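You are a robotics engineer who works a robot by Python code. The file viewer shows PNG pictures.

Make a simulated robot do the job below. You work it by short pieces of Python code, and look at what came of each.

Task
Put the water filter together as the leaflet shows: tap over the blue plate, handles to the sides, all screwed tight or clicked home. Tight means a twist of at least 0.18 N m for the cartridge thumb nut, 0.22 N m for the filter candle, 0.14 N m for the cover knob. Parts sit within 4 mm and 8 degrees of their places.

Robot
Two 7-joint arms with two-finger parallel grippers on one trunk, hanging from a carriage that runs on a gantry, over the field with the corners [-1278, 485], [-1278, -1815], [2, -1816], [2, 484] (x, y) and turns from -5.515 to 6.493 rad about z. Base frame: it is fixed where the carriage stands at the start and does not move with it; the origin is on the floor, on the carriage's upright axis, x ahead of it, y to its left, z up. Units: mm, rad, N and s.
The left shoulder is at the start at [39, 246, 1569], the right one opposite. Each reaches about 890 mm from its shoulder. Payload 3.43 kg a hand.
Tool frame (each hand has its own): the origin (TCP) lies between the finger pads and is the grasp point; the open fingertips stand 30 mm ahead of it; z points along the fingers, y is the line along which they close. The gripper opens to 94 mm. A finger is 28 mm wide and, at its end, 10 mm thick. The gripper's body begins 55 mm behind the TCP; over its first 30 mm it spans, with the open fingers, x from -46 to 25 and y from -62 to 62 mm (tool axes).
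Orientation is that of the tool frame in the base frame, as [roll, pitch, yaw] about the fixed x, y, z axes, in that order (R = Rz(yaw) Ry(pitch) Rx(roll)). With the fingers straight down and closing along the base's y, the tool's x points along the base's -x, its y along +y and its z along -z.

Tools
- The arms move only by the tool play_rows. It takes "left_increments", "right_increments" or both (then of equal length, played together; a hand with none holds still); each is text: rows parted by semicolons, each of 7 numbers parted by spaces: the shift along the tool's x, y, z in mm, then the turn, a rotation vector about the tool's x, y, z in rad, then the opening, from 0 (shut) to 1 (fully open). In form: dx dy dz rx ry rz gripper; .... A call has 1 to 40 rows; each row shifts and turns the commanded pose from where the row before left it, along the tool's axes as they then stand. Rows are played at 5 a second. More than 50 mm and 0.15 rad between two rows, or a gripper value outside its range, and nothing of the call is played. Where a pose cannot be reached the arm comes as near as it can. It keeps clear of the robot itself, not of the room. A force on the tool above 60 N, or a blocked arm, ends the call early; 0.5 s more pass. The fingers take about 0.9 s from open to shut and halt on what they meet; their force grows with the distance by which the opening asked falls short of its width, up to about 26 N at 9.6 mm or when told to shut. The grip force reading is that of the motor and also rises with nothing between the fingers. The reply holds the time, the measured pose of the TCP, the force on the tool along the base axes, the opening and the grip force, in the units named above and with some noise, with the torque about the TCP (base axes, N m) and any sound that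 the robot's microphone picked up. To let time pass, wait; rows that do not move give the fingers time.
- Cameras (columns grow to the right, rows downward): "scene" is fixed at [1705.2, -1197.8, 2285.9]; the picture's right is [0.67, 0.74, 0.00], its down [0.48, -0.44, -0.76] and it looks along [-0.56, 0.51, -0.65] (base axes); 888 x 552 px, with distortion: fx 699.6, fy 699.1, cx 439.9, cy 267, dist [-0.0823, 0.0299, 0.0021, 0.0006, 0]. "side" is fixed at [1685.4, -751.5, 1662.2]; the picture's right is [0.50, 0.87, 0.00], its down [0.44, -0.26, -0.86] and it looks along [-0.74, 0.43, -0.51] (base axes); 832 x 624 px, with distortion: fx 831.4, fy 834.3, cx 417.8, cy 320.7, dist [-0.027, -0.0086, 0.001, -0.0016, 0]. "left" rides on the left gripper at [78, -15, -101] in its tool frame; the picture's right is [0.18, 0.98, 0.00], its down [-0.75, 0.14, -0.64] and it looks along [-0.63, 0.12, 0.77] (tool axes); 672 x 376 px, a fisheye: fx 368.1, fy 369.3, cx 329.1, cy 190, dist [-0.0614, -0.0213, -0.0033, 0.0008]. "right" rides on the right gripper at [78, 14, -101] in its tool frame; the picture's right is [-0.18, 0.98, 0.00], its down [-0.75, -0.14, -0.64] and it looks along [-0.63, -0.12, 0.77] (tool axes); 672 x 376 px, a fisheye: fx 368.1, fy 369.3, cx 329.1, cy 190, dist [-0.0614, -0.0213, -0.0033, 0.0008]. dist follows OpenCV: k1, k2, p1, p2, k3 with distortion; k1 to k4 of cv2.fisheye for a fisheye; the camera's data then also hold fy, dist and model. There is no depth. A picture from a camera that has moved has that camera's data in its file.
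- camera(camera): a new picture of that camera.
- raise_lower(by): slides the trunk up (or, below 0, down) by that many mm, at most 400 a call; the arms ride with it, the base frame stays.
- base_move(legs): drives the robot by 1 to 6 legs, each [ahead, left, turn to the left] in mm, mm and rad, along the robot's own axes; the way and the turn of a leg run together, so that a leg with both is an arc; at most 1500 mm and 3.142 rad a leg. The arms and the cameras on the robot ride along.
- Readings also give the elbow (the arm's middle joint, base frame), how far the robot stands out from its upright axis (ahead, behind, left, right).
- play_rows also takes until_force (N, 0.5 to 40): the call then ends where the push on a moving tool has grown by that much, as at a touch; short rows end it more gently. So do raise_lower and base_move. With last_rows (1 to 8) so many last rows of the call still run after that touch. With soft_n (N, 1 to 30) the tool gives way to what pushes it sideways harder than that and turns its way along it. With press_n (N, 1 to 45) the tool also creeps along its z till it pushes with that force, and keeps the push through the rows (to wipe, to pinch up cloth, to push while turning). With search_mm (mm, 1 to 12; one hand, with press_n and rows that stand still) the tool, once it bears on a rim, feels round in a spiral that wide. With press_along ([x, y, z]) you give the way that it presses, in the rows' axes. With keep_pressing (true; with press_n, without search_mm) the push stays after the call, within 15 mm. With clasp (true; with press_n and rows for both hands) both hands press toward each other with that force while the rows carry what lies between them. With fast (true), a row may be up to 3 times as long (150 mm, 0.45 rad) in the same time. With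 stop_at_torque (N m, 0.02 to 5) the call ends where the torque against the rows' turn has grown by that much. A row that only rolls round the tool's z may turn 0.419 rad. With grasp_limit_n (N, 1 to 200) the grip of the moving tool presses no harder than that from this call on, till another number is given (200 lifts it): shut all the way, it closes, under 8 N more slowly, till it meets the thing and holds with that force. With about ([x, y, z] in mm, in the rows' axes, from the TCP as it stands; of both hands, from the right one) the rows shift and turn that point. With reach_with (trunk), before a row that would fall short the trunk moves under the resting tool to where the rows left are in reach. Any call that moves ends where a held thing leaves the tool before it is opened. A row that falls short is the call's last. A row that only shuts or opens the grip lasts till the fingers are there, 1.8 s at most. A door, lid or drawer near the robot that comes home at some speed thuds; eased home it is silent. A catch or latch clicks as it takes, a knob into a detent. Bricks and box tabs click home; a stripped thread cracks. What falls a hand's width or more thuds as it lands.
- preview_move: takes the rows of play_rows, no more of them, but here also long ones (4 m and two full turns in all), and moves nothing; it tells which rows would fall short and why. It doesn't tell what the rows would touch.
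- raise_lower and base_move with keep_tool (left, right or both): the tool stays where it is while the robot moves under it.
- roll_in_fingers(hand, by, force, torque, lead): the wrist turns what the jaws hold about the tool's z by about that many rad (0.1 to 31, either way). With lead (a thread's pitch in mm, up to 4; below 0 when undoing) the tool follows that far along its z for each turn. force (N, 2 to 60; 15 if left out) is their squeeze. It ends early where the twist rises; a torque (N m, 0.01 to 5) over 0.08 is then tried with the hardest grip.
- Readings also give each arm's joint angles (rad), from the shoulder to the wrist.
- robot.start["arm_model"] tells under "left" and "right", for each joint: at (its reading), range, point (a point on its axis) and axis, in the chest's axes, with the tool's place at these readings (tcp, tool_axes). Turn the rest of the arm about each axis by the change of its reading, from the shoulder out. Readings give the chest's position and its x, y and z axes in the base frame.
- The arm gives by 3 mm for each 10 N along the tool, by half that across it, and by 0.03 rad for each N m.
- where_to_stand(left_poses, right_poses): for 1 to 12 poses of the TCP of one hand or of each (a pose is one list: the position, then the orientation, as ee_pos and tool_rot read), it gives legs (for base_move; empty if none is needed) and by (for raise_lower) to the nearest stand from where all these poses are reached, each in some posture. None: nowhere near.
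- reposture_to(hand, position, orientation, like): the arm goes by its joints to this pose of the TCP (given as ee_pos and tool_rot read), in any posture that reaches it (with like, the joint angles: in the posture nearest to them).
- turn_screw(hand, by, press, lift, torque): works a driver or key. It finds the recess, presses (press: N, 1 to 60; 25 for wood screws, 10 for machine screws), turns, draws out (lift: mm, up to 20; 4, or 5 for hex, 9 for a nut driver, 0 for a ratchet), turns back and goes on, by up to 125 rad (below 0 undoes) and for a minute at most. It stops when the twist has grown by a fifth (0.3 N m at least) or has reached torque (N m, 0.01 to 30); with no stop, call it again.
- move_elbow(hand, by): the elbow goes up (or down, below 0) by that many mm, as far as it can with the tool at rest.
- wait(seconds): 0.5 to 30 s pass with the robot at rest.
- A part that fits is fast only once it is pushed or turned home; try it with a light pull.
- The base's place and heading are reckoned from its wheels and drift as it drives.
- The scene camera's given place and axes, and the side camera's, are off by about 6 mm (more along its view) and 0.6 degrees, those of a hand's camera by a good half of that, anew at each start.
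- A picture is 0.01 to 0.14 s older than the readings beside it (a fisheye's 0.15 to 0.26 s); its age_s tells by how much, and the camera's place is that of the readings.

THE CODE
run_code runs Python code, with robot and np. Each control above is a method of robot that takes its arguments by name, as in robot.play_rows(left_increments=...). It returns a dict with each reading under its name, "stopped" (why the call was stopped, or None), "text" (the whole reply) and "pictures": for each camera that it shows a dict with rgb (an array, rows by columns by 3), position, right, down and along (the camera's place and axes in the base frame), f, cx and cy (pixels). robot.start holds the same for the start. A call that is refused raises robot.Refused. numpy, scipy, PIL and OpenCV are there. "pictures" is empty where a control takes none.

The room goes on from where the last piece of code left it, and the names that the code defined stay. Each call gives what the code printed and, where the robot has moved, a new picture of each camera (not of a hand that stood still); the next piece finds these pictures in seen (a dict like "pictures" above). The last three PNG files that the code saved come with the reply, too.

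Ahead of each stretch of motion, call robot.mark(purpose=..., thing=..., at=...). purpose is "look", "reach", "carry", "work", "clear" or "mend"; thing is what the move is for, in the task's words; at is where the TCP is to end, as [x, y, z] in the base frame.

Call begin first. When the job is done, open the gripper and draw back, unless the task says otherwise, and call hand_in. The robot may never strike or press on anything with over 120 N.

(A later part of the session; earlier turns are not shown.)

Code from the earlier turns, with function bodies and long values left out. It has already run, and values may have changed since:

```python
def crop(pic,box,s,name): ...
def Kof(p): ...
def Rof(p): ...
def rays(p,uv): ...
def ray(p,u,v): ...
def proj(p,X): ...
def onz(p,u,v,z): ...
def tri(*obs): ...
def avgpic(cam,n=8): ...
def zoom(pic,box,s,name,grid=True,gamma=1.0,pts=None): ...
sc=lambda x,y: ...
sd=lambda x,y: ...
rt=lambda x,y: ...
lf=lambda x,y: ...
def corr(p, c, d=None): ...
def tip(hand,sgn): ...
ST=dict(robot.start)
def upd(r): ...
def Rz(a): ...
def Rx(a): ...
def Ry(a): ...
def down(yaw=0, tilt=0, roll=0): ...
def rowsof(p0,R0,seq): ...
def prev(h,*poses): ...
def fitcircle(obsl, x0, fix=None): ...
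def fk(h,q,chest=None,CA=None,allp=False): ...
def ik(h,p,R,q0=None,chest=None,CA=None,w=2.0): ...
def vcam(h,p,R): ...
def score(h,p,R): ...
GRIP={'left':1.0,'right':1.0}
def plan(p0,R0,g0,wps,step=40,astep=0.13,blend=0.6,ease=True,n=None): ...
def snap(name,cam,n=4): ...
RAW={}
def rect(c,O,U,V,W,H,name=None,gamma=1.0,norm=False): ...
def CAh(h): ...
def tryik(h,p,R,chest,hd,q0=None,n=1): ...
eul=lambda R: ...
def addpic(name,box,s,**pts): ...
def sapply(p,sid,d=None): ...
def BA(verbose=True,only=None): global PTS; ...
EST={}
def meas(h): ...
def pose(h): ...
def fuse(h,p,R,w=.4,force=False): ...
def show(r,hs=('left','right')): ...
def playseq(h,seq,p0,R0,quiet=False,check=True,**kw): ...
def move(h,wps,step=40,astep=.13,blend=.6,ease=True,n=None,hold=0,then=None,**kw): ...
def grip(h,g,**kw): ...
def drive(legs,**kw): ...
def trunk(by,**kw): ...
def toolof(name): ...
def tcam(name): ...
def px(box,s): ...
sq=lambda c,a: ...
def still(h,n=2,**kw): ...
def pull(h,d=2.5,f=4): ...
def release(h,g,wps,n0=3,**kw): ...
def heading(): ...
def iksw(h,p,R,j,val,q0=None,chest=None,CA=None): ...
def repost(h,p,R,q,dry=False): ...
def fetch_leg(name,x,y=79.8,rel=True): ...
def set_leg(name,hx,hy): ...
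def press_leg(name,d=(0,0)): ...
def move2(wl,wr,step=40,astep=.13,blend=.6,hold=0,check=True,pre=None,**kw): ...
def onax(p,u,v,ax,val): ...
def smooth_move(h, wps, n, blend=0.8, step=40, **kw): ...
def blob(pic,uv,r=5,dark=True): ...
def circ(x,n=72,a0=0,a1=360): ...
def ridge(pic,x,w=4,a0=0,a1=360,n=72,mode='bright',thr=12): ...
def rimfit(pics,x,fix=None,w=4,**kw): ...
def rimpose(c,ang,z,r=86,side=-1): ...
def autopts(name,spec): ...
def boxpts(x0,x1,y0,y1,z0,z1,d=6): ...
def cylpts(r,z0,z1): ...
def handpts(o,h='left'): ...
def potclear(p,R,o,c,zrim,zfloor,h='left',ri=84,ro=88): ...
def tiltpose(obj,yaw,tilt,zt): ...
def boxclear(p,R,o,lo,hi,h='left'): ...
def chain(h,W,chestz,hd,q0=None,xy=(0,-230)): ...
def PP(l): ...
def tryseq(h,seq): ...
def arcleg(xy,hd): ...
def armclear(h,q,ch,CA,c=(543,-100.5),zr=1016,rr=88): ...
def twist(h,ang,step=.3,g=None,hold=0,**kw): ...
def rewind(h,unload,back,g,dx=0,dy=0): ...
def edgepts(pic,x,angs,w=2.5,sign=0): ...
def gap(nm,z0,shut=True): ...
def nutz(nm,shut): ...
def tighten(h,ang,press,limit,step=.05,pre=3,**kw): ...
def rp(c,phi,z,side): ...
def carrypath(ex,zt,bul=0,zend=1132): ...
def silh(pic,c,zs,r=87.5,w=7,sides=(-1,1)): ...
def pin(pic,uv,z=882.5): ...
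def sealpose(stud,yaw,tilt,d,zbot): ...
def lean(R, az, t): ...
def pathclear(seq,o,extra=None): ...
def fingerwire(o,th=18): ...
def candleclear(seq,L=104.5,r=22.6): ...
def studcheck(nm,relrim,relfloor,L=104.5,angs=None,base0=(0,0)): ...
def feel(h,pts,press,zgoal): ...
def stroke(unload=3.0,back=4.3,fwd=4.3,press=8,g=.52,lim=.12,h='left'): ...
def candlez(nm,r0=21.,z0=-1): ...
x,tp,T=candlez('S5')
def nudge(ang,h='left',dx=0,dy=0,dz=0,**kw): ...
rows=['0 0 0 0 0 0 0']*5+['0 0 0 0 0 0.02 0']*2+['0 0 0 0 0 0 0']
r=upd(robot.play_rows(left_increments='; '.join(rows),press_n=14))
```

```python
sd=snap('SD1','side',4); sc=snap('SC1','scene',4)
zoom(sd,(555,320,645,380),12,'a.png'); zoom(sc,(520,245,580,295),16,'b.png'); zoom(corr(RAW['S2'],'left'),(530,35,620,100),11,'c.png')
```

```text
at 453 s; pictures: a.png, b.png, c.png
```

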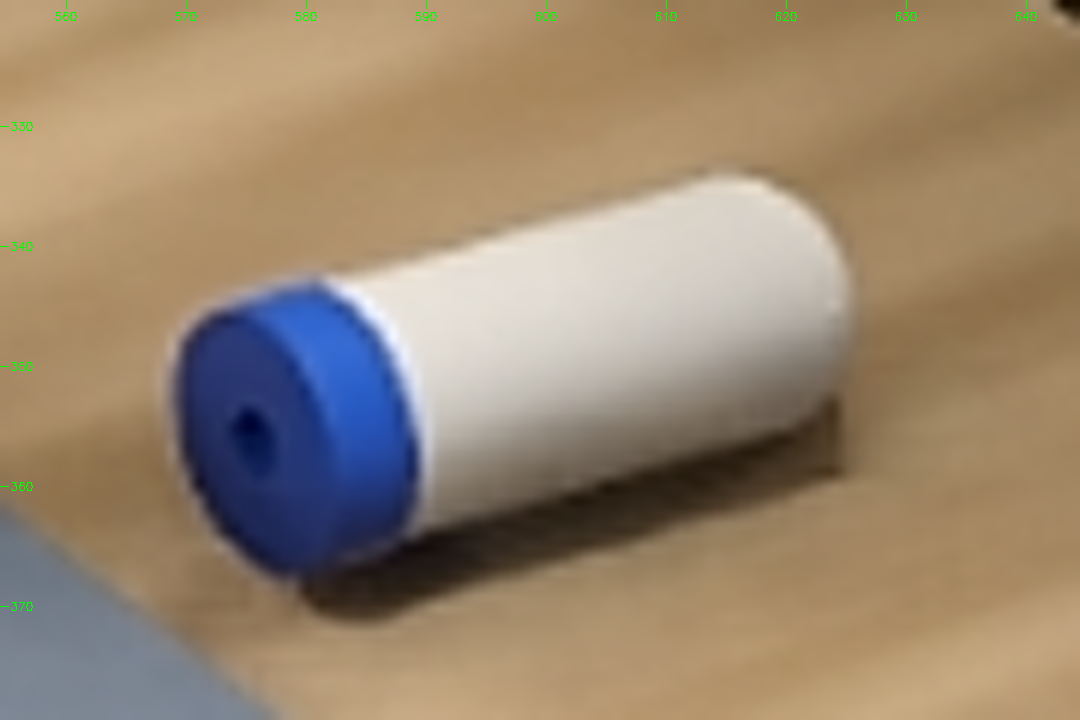

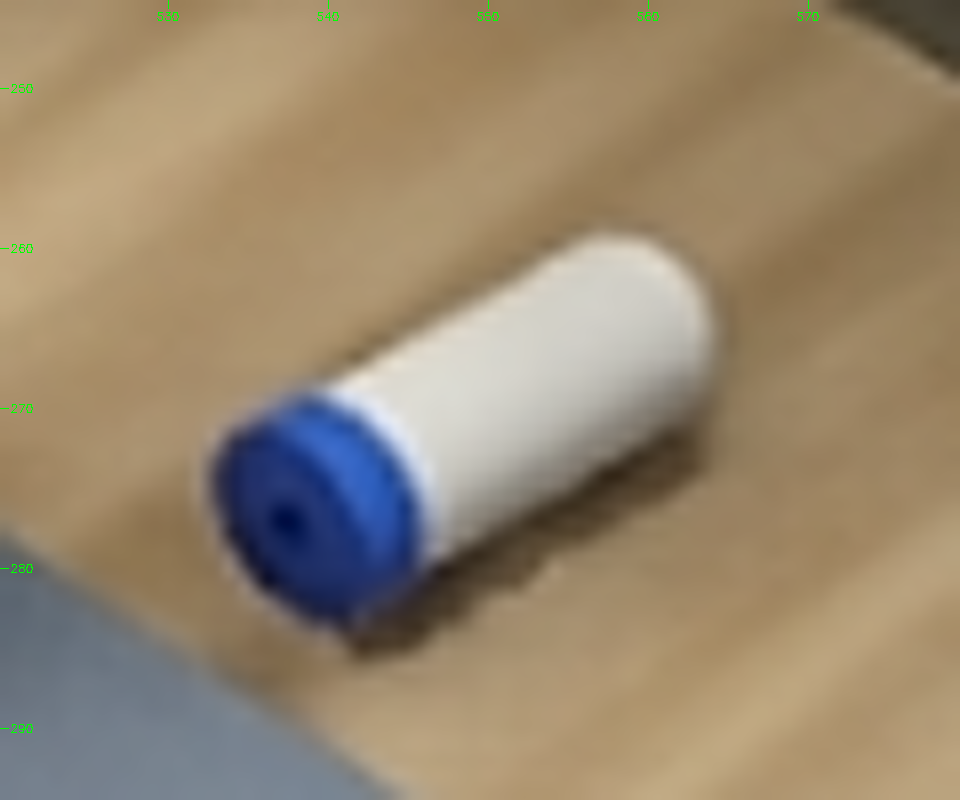

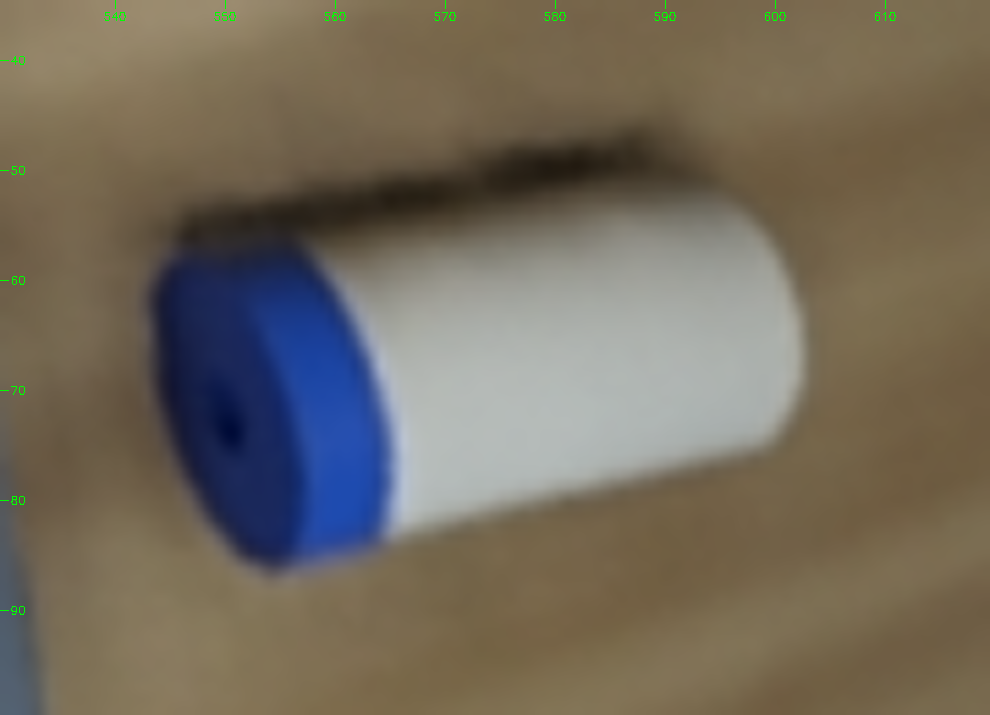

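```python
s2=corr(RAW['S2'],'left')
a=px((555,320,645,380),12); b=px((520,245,580,295),16); c=px((530,35,620,100),11)
H2,e=tri((sd,*a(254,440)),(sc,*b(292,512)),(s2,*c(229,415))); print('hole',H2,e)
def cylpts(B,ax,prof=((0,22.6),(15,22.6),(96,21),(103,18)),n=36):
    ax=np.array(ax,float); ax/=np.linalg.norm(ax); u=np.cross(ax,[0,0,1.]) if abs(ax[2])<.9 else np.cross(ax,[1.,0,0]); u/=np.linalg.norm(u); v=np.cross(ax,u)
    t=np.linspace(0,2*np.pi,n,endpoint=False)
    return np.vstack([B+ax*s+r*(np.outer(np.cos(t),u)+np.outer(np.sin(t),v)) for s,r in prof])
X=cylpts(H2,[0,1,-.015])
zoom(sd,(555,320,645,380),12,'a.png',pts=proj(sd,X)); zoom(s2,(530,35,620,100),11,'c.png',pts=proj(s2,X))
# shelf edge
sh=np.array([[x,395,z] for x in range(300,1100,40) for z in (1110,1135)],float)
zoom(sd,(330,0,832,260),2,'b.png',pts=proj(sd,sh))
```

```text
hole [693.9 163.4 800.1] [1.  2.  1.3]
at 453 s; pictures: a.png, c.png, b.png
```

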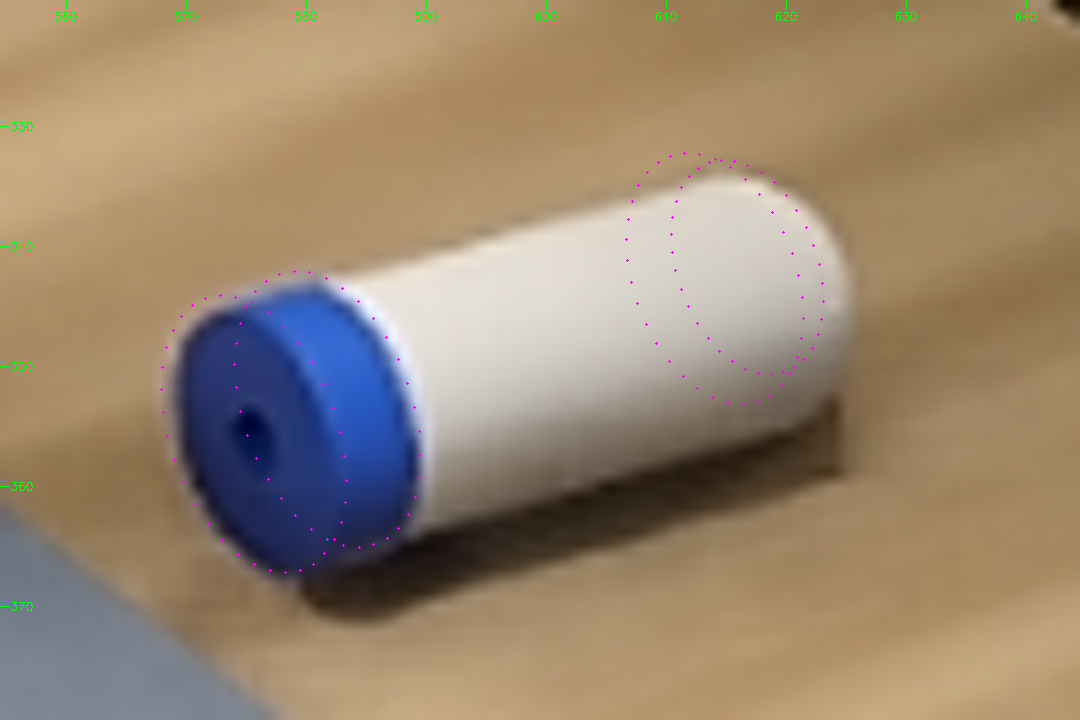

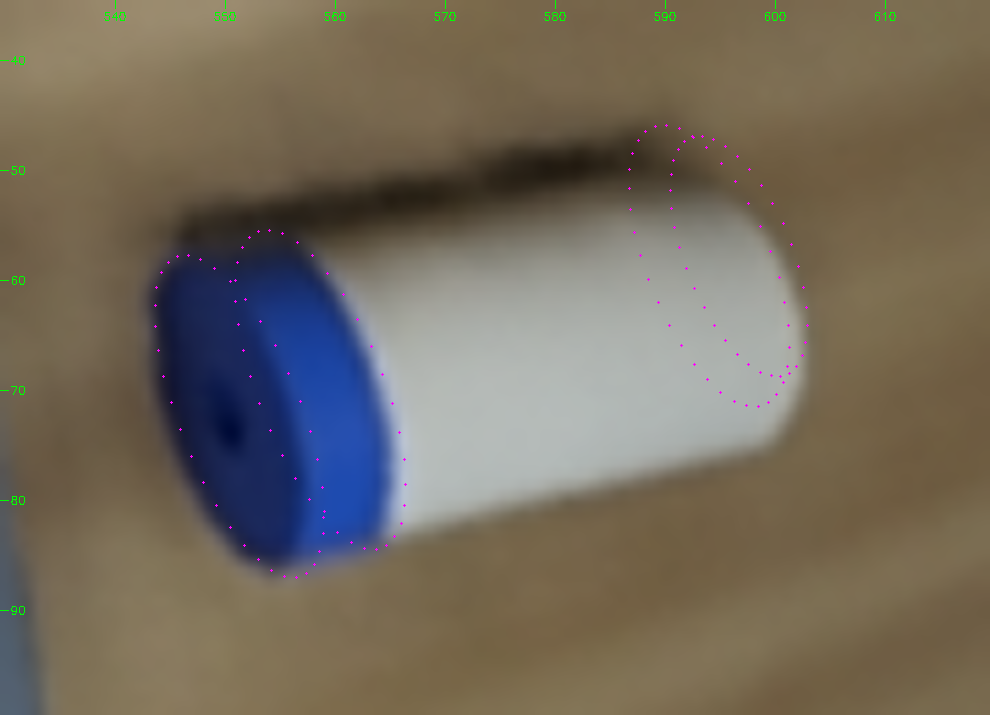

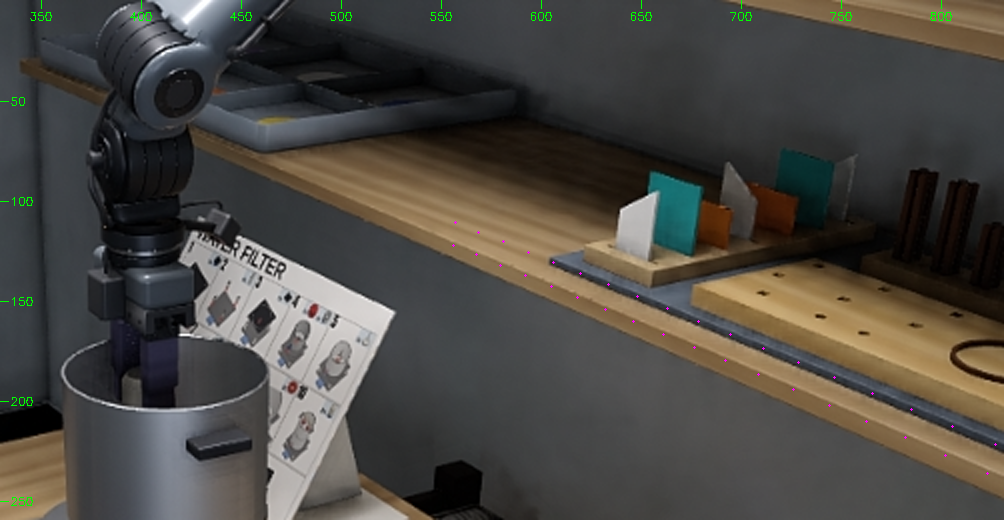

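```python
AX2=np.array([0.065,1,-.015]); AX2/=np.linalg.norm(AX2); H2=np.array([694.5,163.4,800.1])
X=cylpts(H2,AX2)
zoom(sd,(555,320,645,380),12,'a.png',pts=proj(sd,X)); zoom(s2,(530,35,620,100),11,'c.png',pts=proj(s2,X))
yaw1=np.degrees(np.arctan2(-AX2[1],-AX2[0])); print(yaw1)
G2=H2+AX2*80
print(G2)
q0=np.array(ST['left_joint angles']); print(q0)
hd=-65.7
for cz in (1370,1320,1270):
    print('chest',cz)
    for y2 in (-135,-160):
        chain('left',[((690,150,1140-(1568-cz)),down(yaw1,15)),(G2+[0,30,55],down(yaw1,30)),(G2,down(yaw1,30)),(G2+[0,-20,80],down((yaw1+y2)/2,-15)),((695,215,860),down(y2,-60)),((695,215,885),down(y2,0))],cz,hd,q0,xy=(0,-61))
        print()
```

```text
-93.71899397315804
[699.7 243.2 798.9]
[-0.1  1.6 -0.6  2.2 -0.9 -0.3  1.6]
chest 1370
    [690. 150. 942.] [-0.13, 1.89, -1.54, 1.51, 0.38, 0.48, 1.24] 0.0 [ 547.5  130.5 1445.5]
    [699.7 273.2 853.9] [-0.74, 1.09, -0.64, 0.39, 0.59, 1.17, 1.23] 0.0 [ 465.1  214.1 1224.2]
    [699.7 243.2 798.9] [-0.45, 1.02, -0.69, 0.27, 0.03, 1.2, 0.74] 0.2 [ 468.3  176.  1184.5]
    [699.7 223.2 878.9] [-0.39, 1.76, -1.17, 1.46, -0.19, 0.1, 0.76] 0.0 [ 559.3  120.2 1398.3]
    [695. 215. 860.] [-0.15, 1.43, -1.1, 1.48, -0.85, -1.02, 0.62] 0.0 [ 544.   137.4 1292.3]
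    [695. 215. 885.] [-0.18, 1.75, -1.46, 1.37, 0.08, 0.37, 0.41] 0.0 [ 553.3  135.4 1398.9]

    [690. 150. 942.] [-0.13, 1.89, -1.54, 1.51, 0.38, 0.48, 1.24] 0.0 [ 547.5  130.5 1445.5]
    [699.7 273.2 853.9] [-0.74, 1.09, -0.64, 0.39, 0.59, 1.17, 1.23] 0.0 [ 465.1  214.1 1224.2]
    [699.7 243.2 798.9] [-0.45, 1.02, -0.69, 0.27, 0.03, 1.2, 0.74] 0.2 [ 468.3  176.  1184.5]
    [699.7 223.2 878.9] [-0.4, 1.77, -1.2, 1.49, -0.1, 0.05, 0.56] 0.0 [ 559.3  119.6 1401.2]
    [695. 215. 860.] [-0.29, 1.5, -1.36, 1.58, 0.28, -1.12, -0.22] 0.0 [ 542.8  150.7 1315.1]
    [695. 215. 885.] [-0.25, 1.75, -1.41, 1.37, 0.1, 0.37, -0.01] 0.0 [ 554.8  131.8 1398.5]

chest 1320
    [690. 150. 892.] [-0.13, 1.89, -1.54, 1.51, 0.38, 0.48, 1.24] 0.0 [ 547.5  130.5 1395.5]
    [699.7 273.2 853.9] [-0.85, 1.13, -0.75, 0.38, 1.07, 1.08, 1.67] 0.0 [ 467.8  224.5 1195.4]
    [699.7 243.2 798.9] [-0.67, 1.12, -0.88, 0.42, 0.84, 1.03, 1.48] 0.0 [ 472.2  207.  1175.2]
    [699.7 223.2 878.9] [-0.5, 1.93, -1.19, 1.58, -0.06, 0.13, 0.85] 0.0 [ 561.7   89.8 1393.6]
    [695. 215. 860.] [-0.22, 1.57, -1.03, 1.64, -0.94, -0.99, 0.74] 0.0 [ 553.3  134.6 1288.5]
    [695. 215. 885.] [-0.12, 1.89, -1.53, 1.49, 0.08, 0.4, 0.41] 0.0 [ 547.4  130.9 1395. ]

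    [690. 150. 892.] [-0.13, 1.89, -1.54, 1.51, 0.38, 0.48, 1.24] 0.0 [ 547.5  130.5 1395.5]
    [699.7 273.2 853.9] [-0.85, 1.13, -0.75, 0.38, 1.07, 1.08, 1.67] 0.0 [ 467.8  224.5 1195.4]
    [699.7 243.2 798.9] [-0.67, 1.12, -0.88, 0.42, 0.84, 1.03, 1.48] 0.0 [ 472.2  207.  1175.2]
    [699.7 223.2 878.9] [-0.1, 1.24, -2.57, 0.03, 1.19, 0.53, 1.85] 114.6 [ 511.6  168.7 1196.5]
    [695. 215. 860.] [-0.14, 0.54, -0.26, 0.03, 0.87, -0.02, -1.29] 178.2 [ 387.9   83.4 1023.7]
    [695. 215. 885.] [-1.06, 0.86, 1.08, 1.26, -1.39, -0.28, -1.05] 0.0 [ 422.1  269.5 1208.9]

chest 1270
    [690. 150. 842.] [-0.13, 1.89, -1.54, 1.51, 0.38, 0.48, 1.24] 0.0 [ 547.5  130.5 1345.5]
    [699.7 273.2 853.9] [-1.01, 1.22, -0.84, 0.41, 1.36, 0.89, 1.93] 0.1 [ 480.2  228.  1179.4]
    [699.7 243.2 798.9] [-0.81, 1.26, -1.04, 0.53, 1.18, 0.81, 1.77] 0.0 [ 492.3  209.4 1168.6]
    [699.7 223.2 878.9] [-0.55, 2.07, -1.26, 1.67, 0.07, 0.17, 0.92] 0.0 [ 557.3   58.9 1382. ]
    [695. 215. 860.] [-0.31, 1.72, -0.97, 1.78, -0.99, -0.93, 0.85] 0.0 [ 559.7  121.3 1287.5]
    [695. 215. 885.] [-0.04, 2.02, -1.57, 1.58, 0.05, 0.44, 0.38] 0.0 [ 533.5  130.7 1388.4]

    [690. 150. 842.] [-0.13, 1.89, -1.54, 1.51, 0.38, 0.48, 1.24] 0.0 [ 547.5  130.5 1345.5]
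    [699.7 273.2 853.9] [-1.01, 1.22, -0.84, 0.41, 1.36, 0.89, 1.93] 0.1 [ 480.2  228.  1179.4]
    [699.7 243.2 798.9] [-0.81, 1.26, -1.04, 0.53, 1.18, 0.81, 1.77] 0.0 [ 492.3  209.4 1168.6]
    [699.7 223.2 878.9] [-0.55, 2.08, -1.29, 1.7, 0.14, 0.11, 0.71] 0.0 [ 557.    59.1 1382.8]
    [695. 215. 860.] [-0.43, 1.81, -1.32, 1.88, 0.25, -1.14, -0.07] 0.0 [ 559.   116.5 1312.7]
    [695. 215. 885.] [-0.31, 2.02, -1.48, 1.57, 0.26, 0.42, 0.07] 0.0 [ 547.5   98.7 1382.8]
at 453 s; pictures: a.png, c.png
```

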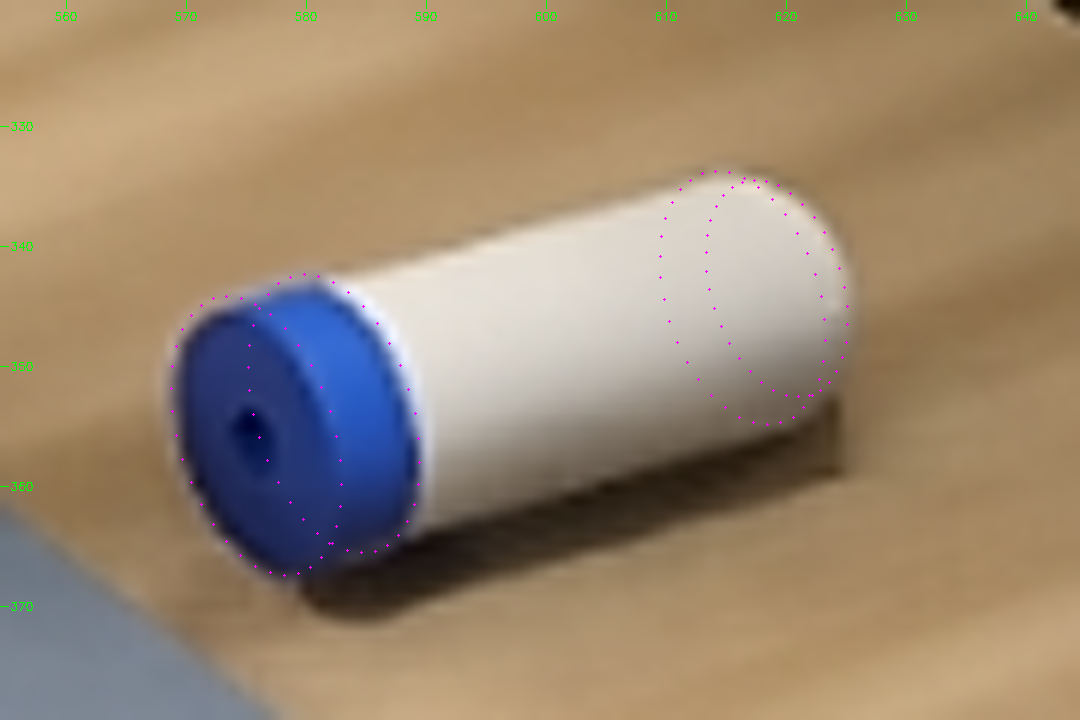

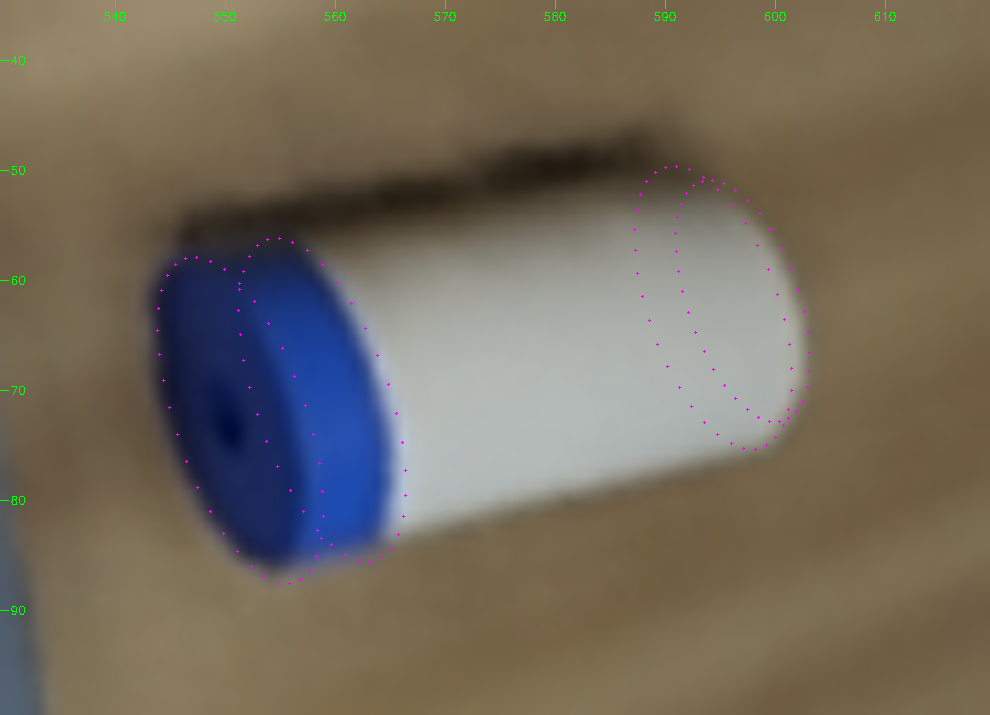

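```python
p0,R0=pose('left')
robot.mark(purpose='clear',thing='filter candle',at=[501,-102,1190])
r=upd(robot.play_rows(left_increments='0 0 -3.6 0 0 -0.01 0; 0 0 0 0 0 0 0.52')); GRIP['left']=.52; EST.pop('left',None); show(r,('left',))
p0,R0=pose('left')
wps=[(p0+[1,0,75],R0,.52),((560,-20,1215),down(-92,4),.7),((695,195,1105),down(yaw1,15),.8)]
seq=plan(p0,R0,.52,wps,step=40,blend=.5)
print(pathclear([(p0,R0,.52)]+seq,50)); print(tryseq('left',seq))
for s in seq: print(s[0],round(s[2],2))
```

```text
t 453.4 stopped: None
  left [498.8, -102.1, 1124.9] ytr [-90.9   0.2   0. ] F [0.6, 0.6, -0.3] T [-0.02, 0.01, 0.02] open 48.9 grip 0.1 q [-0.14, 1.63, -0.6, 2.16, -0.89, -0.33, 1.59]
Traceback (most recent call last):
  File "code161", line 8, in pathclear
    d=potclear(p,Rk,o,C,ZR,ZF,ri=84.5,ro=88)
  File "code72", line 20, in potclear
    for k,X in handpts(o,h).items():
               ~~~~~~~^^^^^
  File "code72", line 14, in handpts
    D['wrist']=np.vstack([cylpts(34,-150,-105),cylpts(50,-230,-150)])
                          ~~~~~~^^^^^^^^^^^^^^
  File "code205", line 5, in cylpts
    ax=np.array(ax,float); ax/=np.linalg.norm(ax); u=np.cross(ax,[0,0,1.]) if abs(ax[2])<.9 else np.cross(ax,[1.,0,0]); u/=np.linalg.norm(u); v=np.cross(ax,u)
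                                                                                  ~~^^^
IndexError: too many indices for array: array is 0-dimensional, but 1 were indexed
at 453 s; pictures: scene, left, side
```

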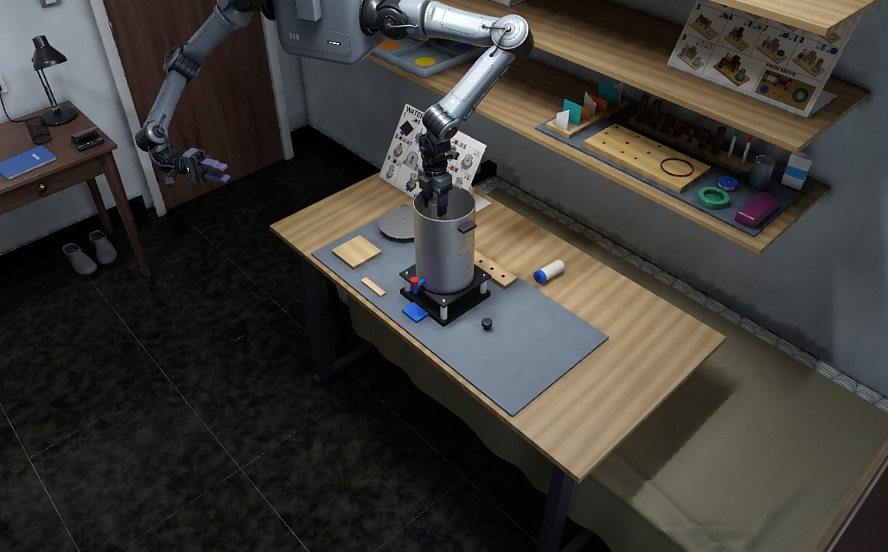

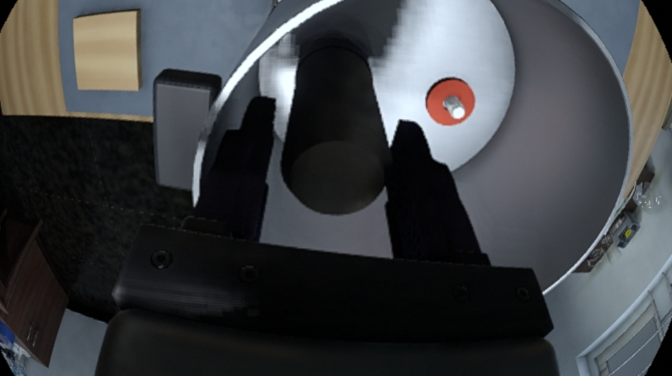

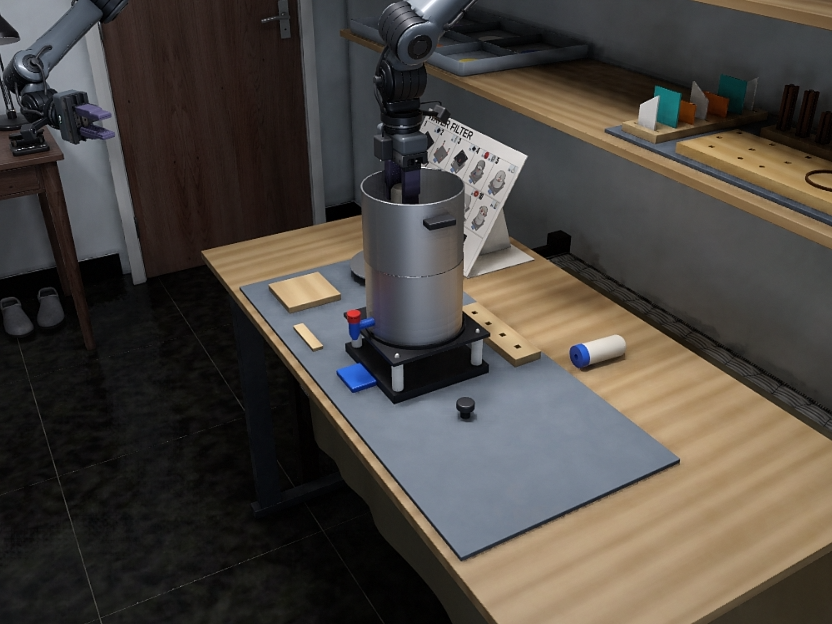

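```python
candlepts=cylpts
def cylpts(r,z0,z1,n=24):
    t=np.linspace(0,2*np.pi,n,endpoint=False)
    return np.vstack([np.c_[r*np.cos(t),r*np.sin(t),np.full(n,z)] for z in np.linspace(z0,z1,7)])
p0,R0=pose('left')
wps=[(p0+[2,0,75],R0,.52),((560,-20,1215),down(-92,4),.7),((695,195,1105),down(yaw1,15),.8)]
seq=plan(p0,R0,.52,wps,step=40,blend=.5)
print(pathclear([(p0,R0,.52)]+seq,50)); print(tryseq('left',seq))
for s in seq: print(s[0],round(s[2],2))
print(boxclear(np.array([695,195,1105.]),down(yaw1,15),76,[-500,390,1080],[1500,700,1500]))
```

```text
{'tips': (3.9, 0), 'fing': (-4.2, 0), 'body': (35.3, 0), 'box': (36.3, 0), 'wrist': (85.6, 0), 'cam': (71.8, 0), 'handle': (0.0, 0)}
every row is in reach
[ 499.4 -102.1 1146.3] 0.52
[ 500.8 -101.6 1184.7] 0.52
[ 514.9  -82.6 1203.5] 0.56
[ 537.4  -51.3 1209.2] 0.63
[ 559.5  -20.2 1212. ] 0.7
[ 579.    10.3 1199.5] 0.71
[ 598.    40.5 1184. ] 0.73
[ 617.    70.8 1168.5] 0.74
[ 636.   101.1 1153. ] 0.76
[ 655.1  131.4 1137.5] 0.77
[ 674.1  161.7 1122. ] 0.78
[ 688.3  184.4 1110.4] 0.8
[ 695.  195. 1105.] 0.8
{'tips': 178.4, 'fing': 162.7, 'body': 140.3, 'box': 190.9, 'wrist': 87.4, 'cam': 62.0}
at 453 s; pictures: scene, side
```

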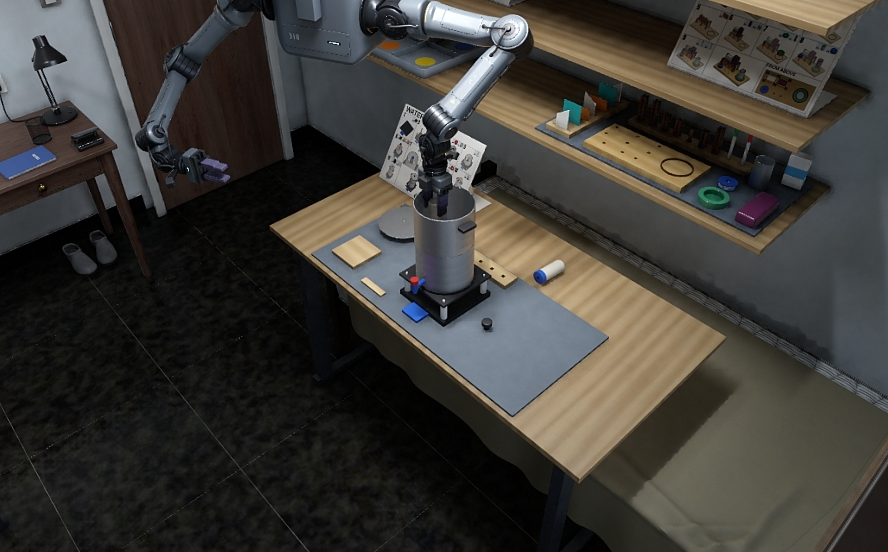

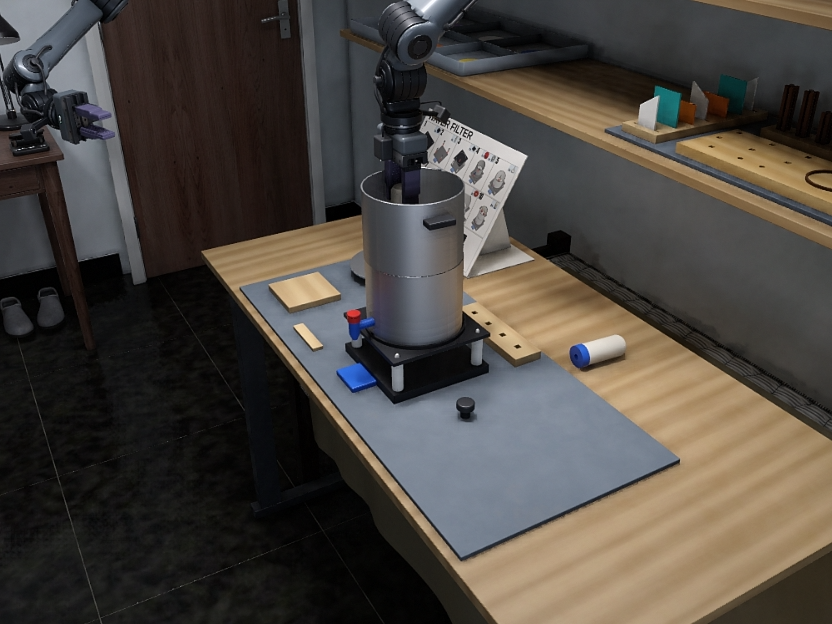

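```python
robot.mark(purpose='reach',thing='filter candle',at=[700,247,815])
seq=[(p0+[1,0,8],R0,.52),(p0+[1.5,0,28],R0,.52)]+seq[1:]
r=playseq('left',seq,p0,R0)
print(r['left_elbow'])
r=trunk(-205)
pic=snap('T1','left',3)
X=candlepts(H2,AX2); uv=proj(pic,X); print(uv.min(0),uv.max(0))
zoom(pic,(200,0,480,376),3,'a.png',pts=uv)
```

```text
t 457.0 stopped: None
  left [698.1, 193.2, 1104.3] ytr [-94.2  15.   -0. ] F [0.6, -0.1, 0.3] T [0.0, 0.01, -0.02] open 75.2 grip 0.1 q [0.18, 1.75, -1.87, 1.3, 0.4, 0.55, 1.21]
[544.4, 151.8, 1601.5]
t 460.1 stopped: None
  left [698.2, 193.4, 901.6] ytr [-94.2  14.9  -0. ] F [0.5, 0.4, 0.2] T [-0.02, 0.0, 0.0] open 75.2 grip 0.0 q [0.15, 1.75, -1.86, 1.31, 0.41, 0.55, 1.22]
  right [-10.6, -505.0, 963.1] ytr [114.1  -0.1 -89.7] F [-0.1, -0.1, 0.1] T [-0.03, 0.01, 0.04] open 27.8 grip 0.0 q [0.33, 0.83, -0.71, 1.37, -1.06, 0.94, -1.5]
[-1.3, -61.3, 1362.7]
[290.9 -87.7] [402.7  99.3]
at 460 s; pictures: scene, right, left, side, a.png
```

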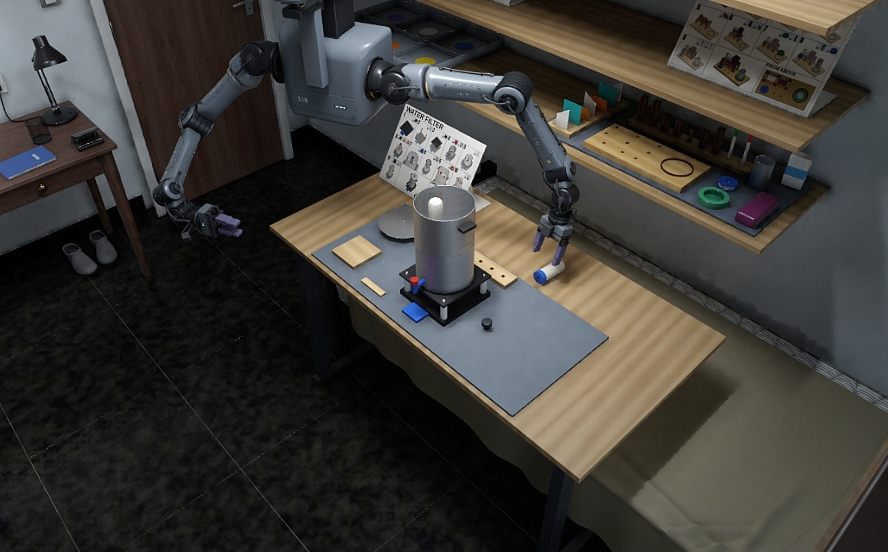

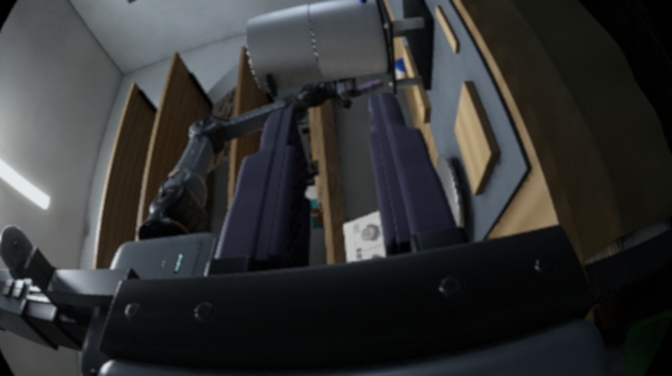

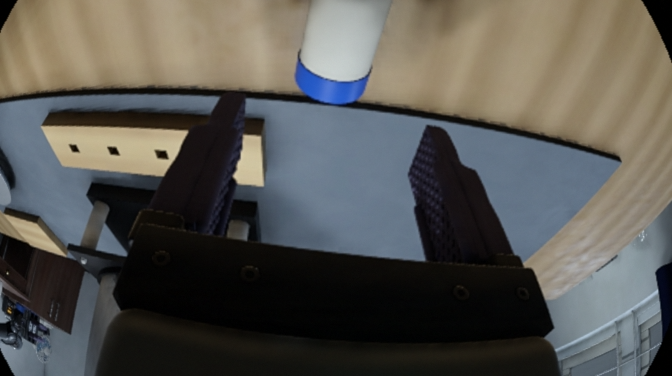

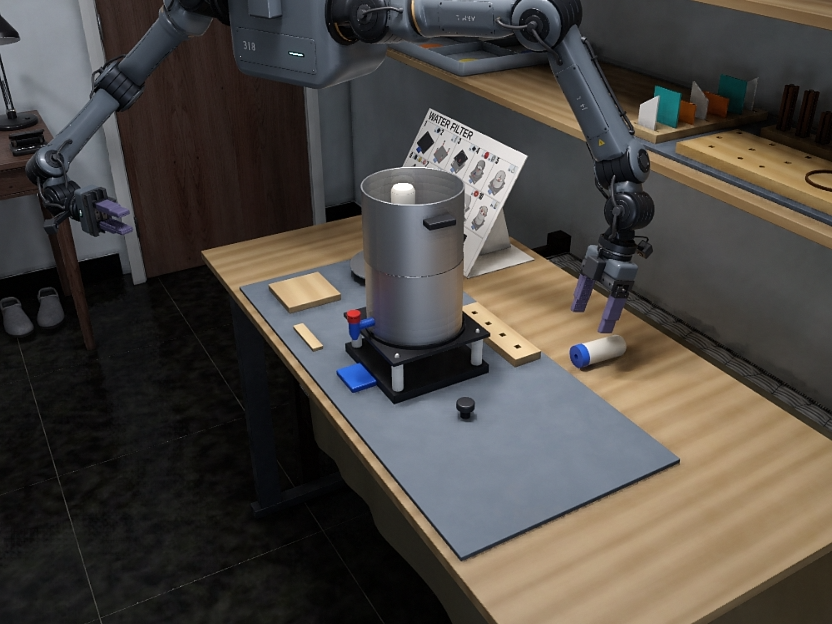

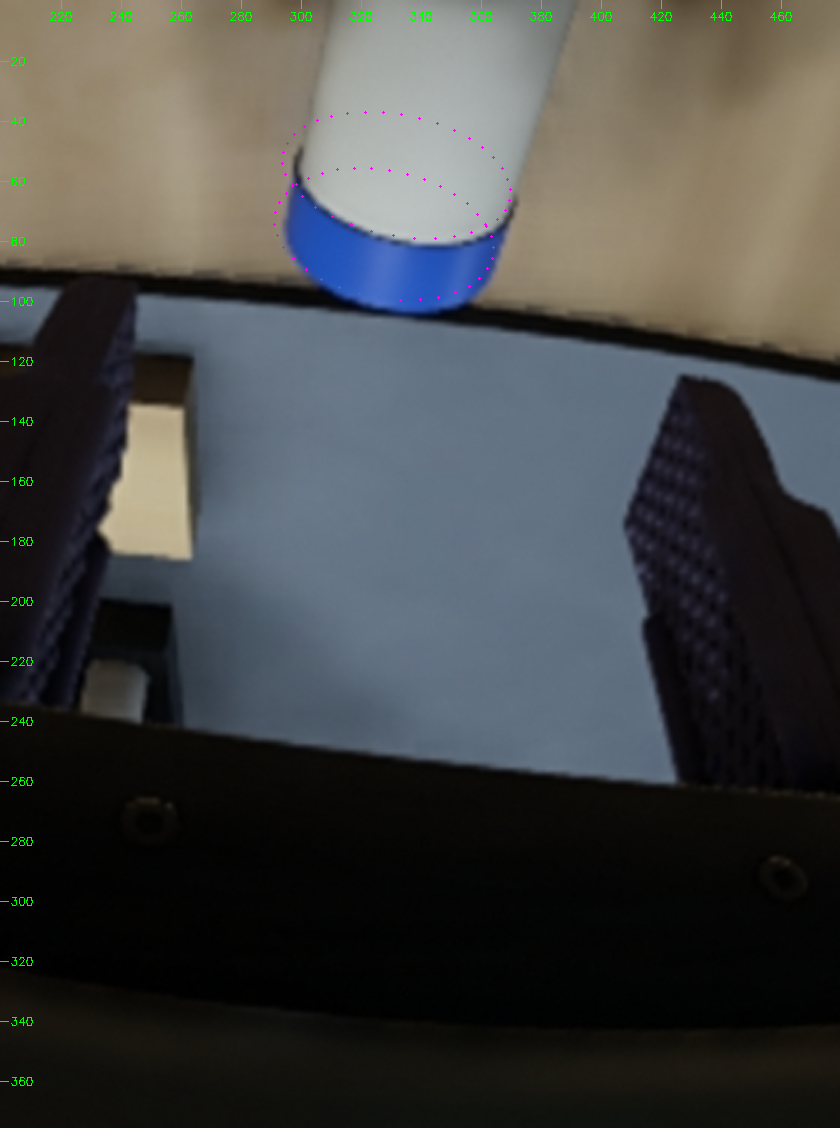

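```python
sd=snap('SD2','side',3)
tp,Rt=toolof('T1'); o=75.2
tips=np.array([[x,k*(o/2+t),30] for x in(-14,14) for k in(-1,1) for t in (0,10)])@Rt.T+tp
H2n=H2+[1.5,-2,0]
zoom(sd,(555,280,645,380),10,'a.png',pts=np.vstack([proj(sd,tips),proj(sd,candlepts(H2n,AX2))]))
X=candlepts(H2n,AX2,prof=((0,22.3),(15,22.3),(40,21),(55,21)),n=60)
zoom(pic,(270,0,420,120),7,'b.png',pts=proj(pic,X))
```

```text
at 460 s; pictures: a.png, b.png
```

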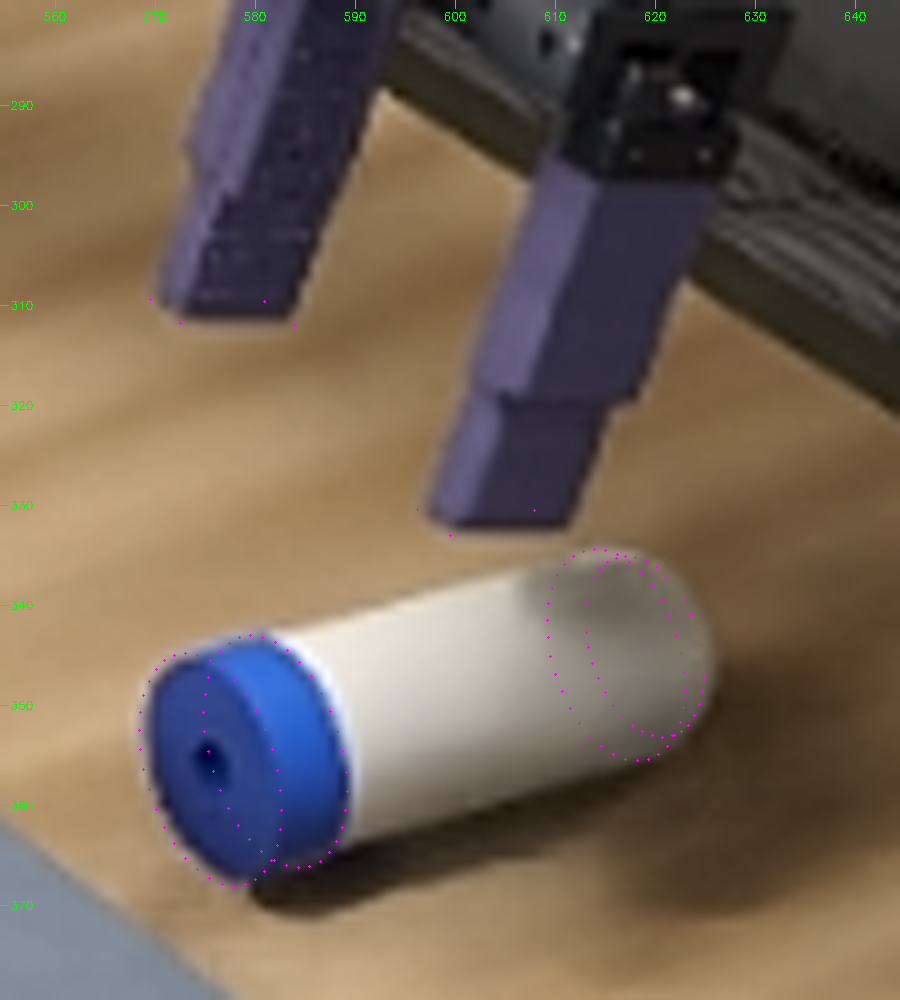

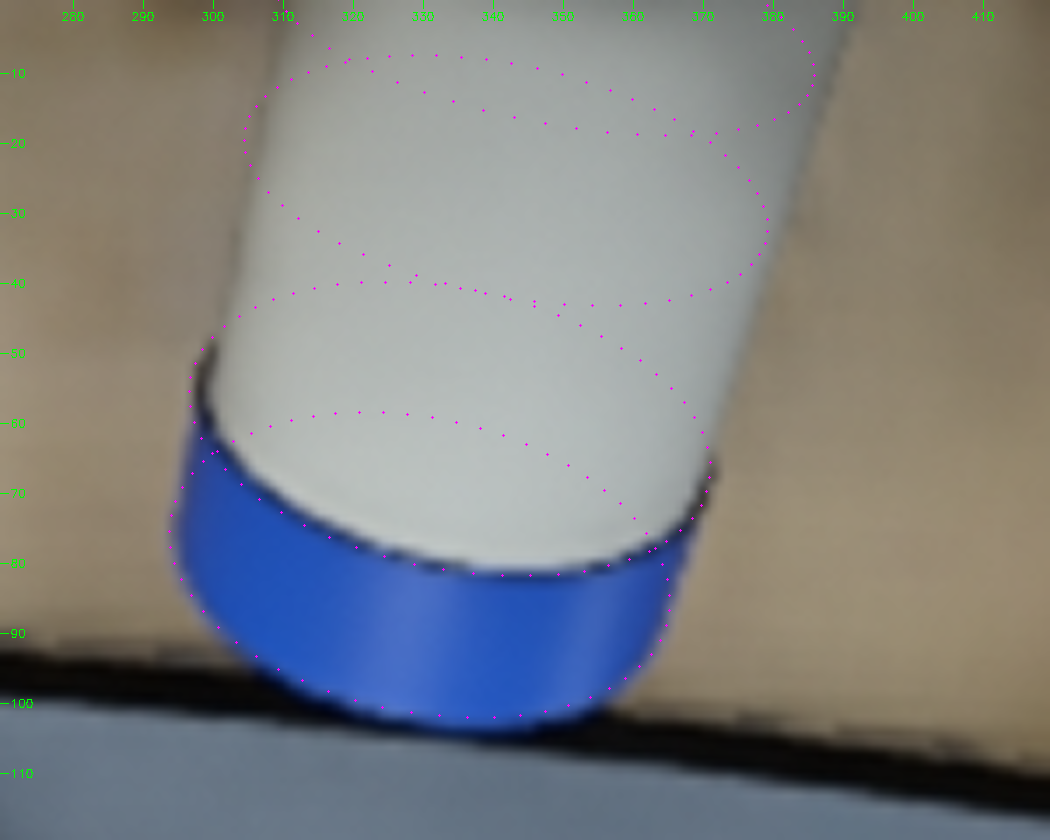

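```python
H2=np.array([696.3,161.2,800.3]); AX2=np.array([0.085,1,-.015]); AX2/=np.linalg.norm(AX2)
yaw1=np.degrees(np.arctan2(-AX2[1],-AX2[0]))
Rg=down(yaw1,20); Pg=H2+AX2*74.5; Pg[2]=816.5
robot.mark(purpose='reach',thing='filter candle',at=Pg.round().tolist())
r=move('left',[(Pg+[0,0,32],Rg,.7),(Pg,Rg,.66)],step=28,hold=1)
pic=snap('T2','left',3)
zoom(pic,(200,0,480,280),4,'a.png',pts=proj(pic,candlepts(H2,AX2)))
print(r['left_elbow'],r['chest position'])
```

```text
t 462.3 stopped: None
  left [701.5, 236.1, 813.9] ytr [-94.7  20.1   0. ] F [0.5, 0.3, -0.1] T [0.01, 0.0, -0.02] open 62.2 grip 0.1 q [-0.37, 1.14, -1.64, 0.34, 1.04, 0.67, 1.8]
[487.2, 181.8, 1207.3] [-1.3, -61.4, 1362.6]
at 462 s; pictures: scene, left, side, a.png
```

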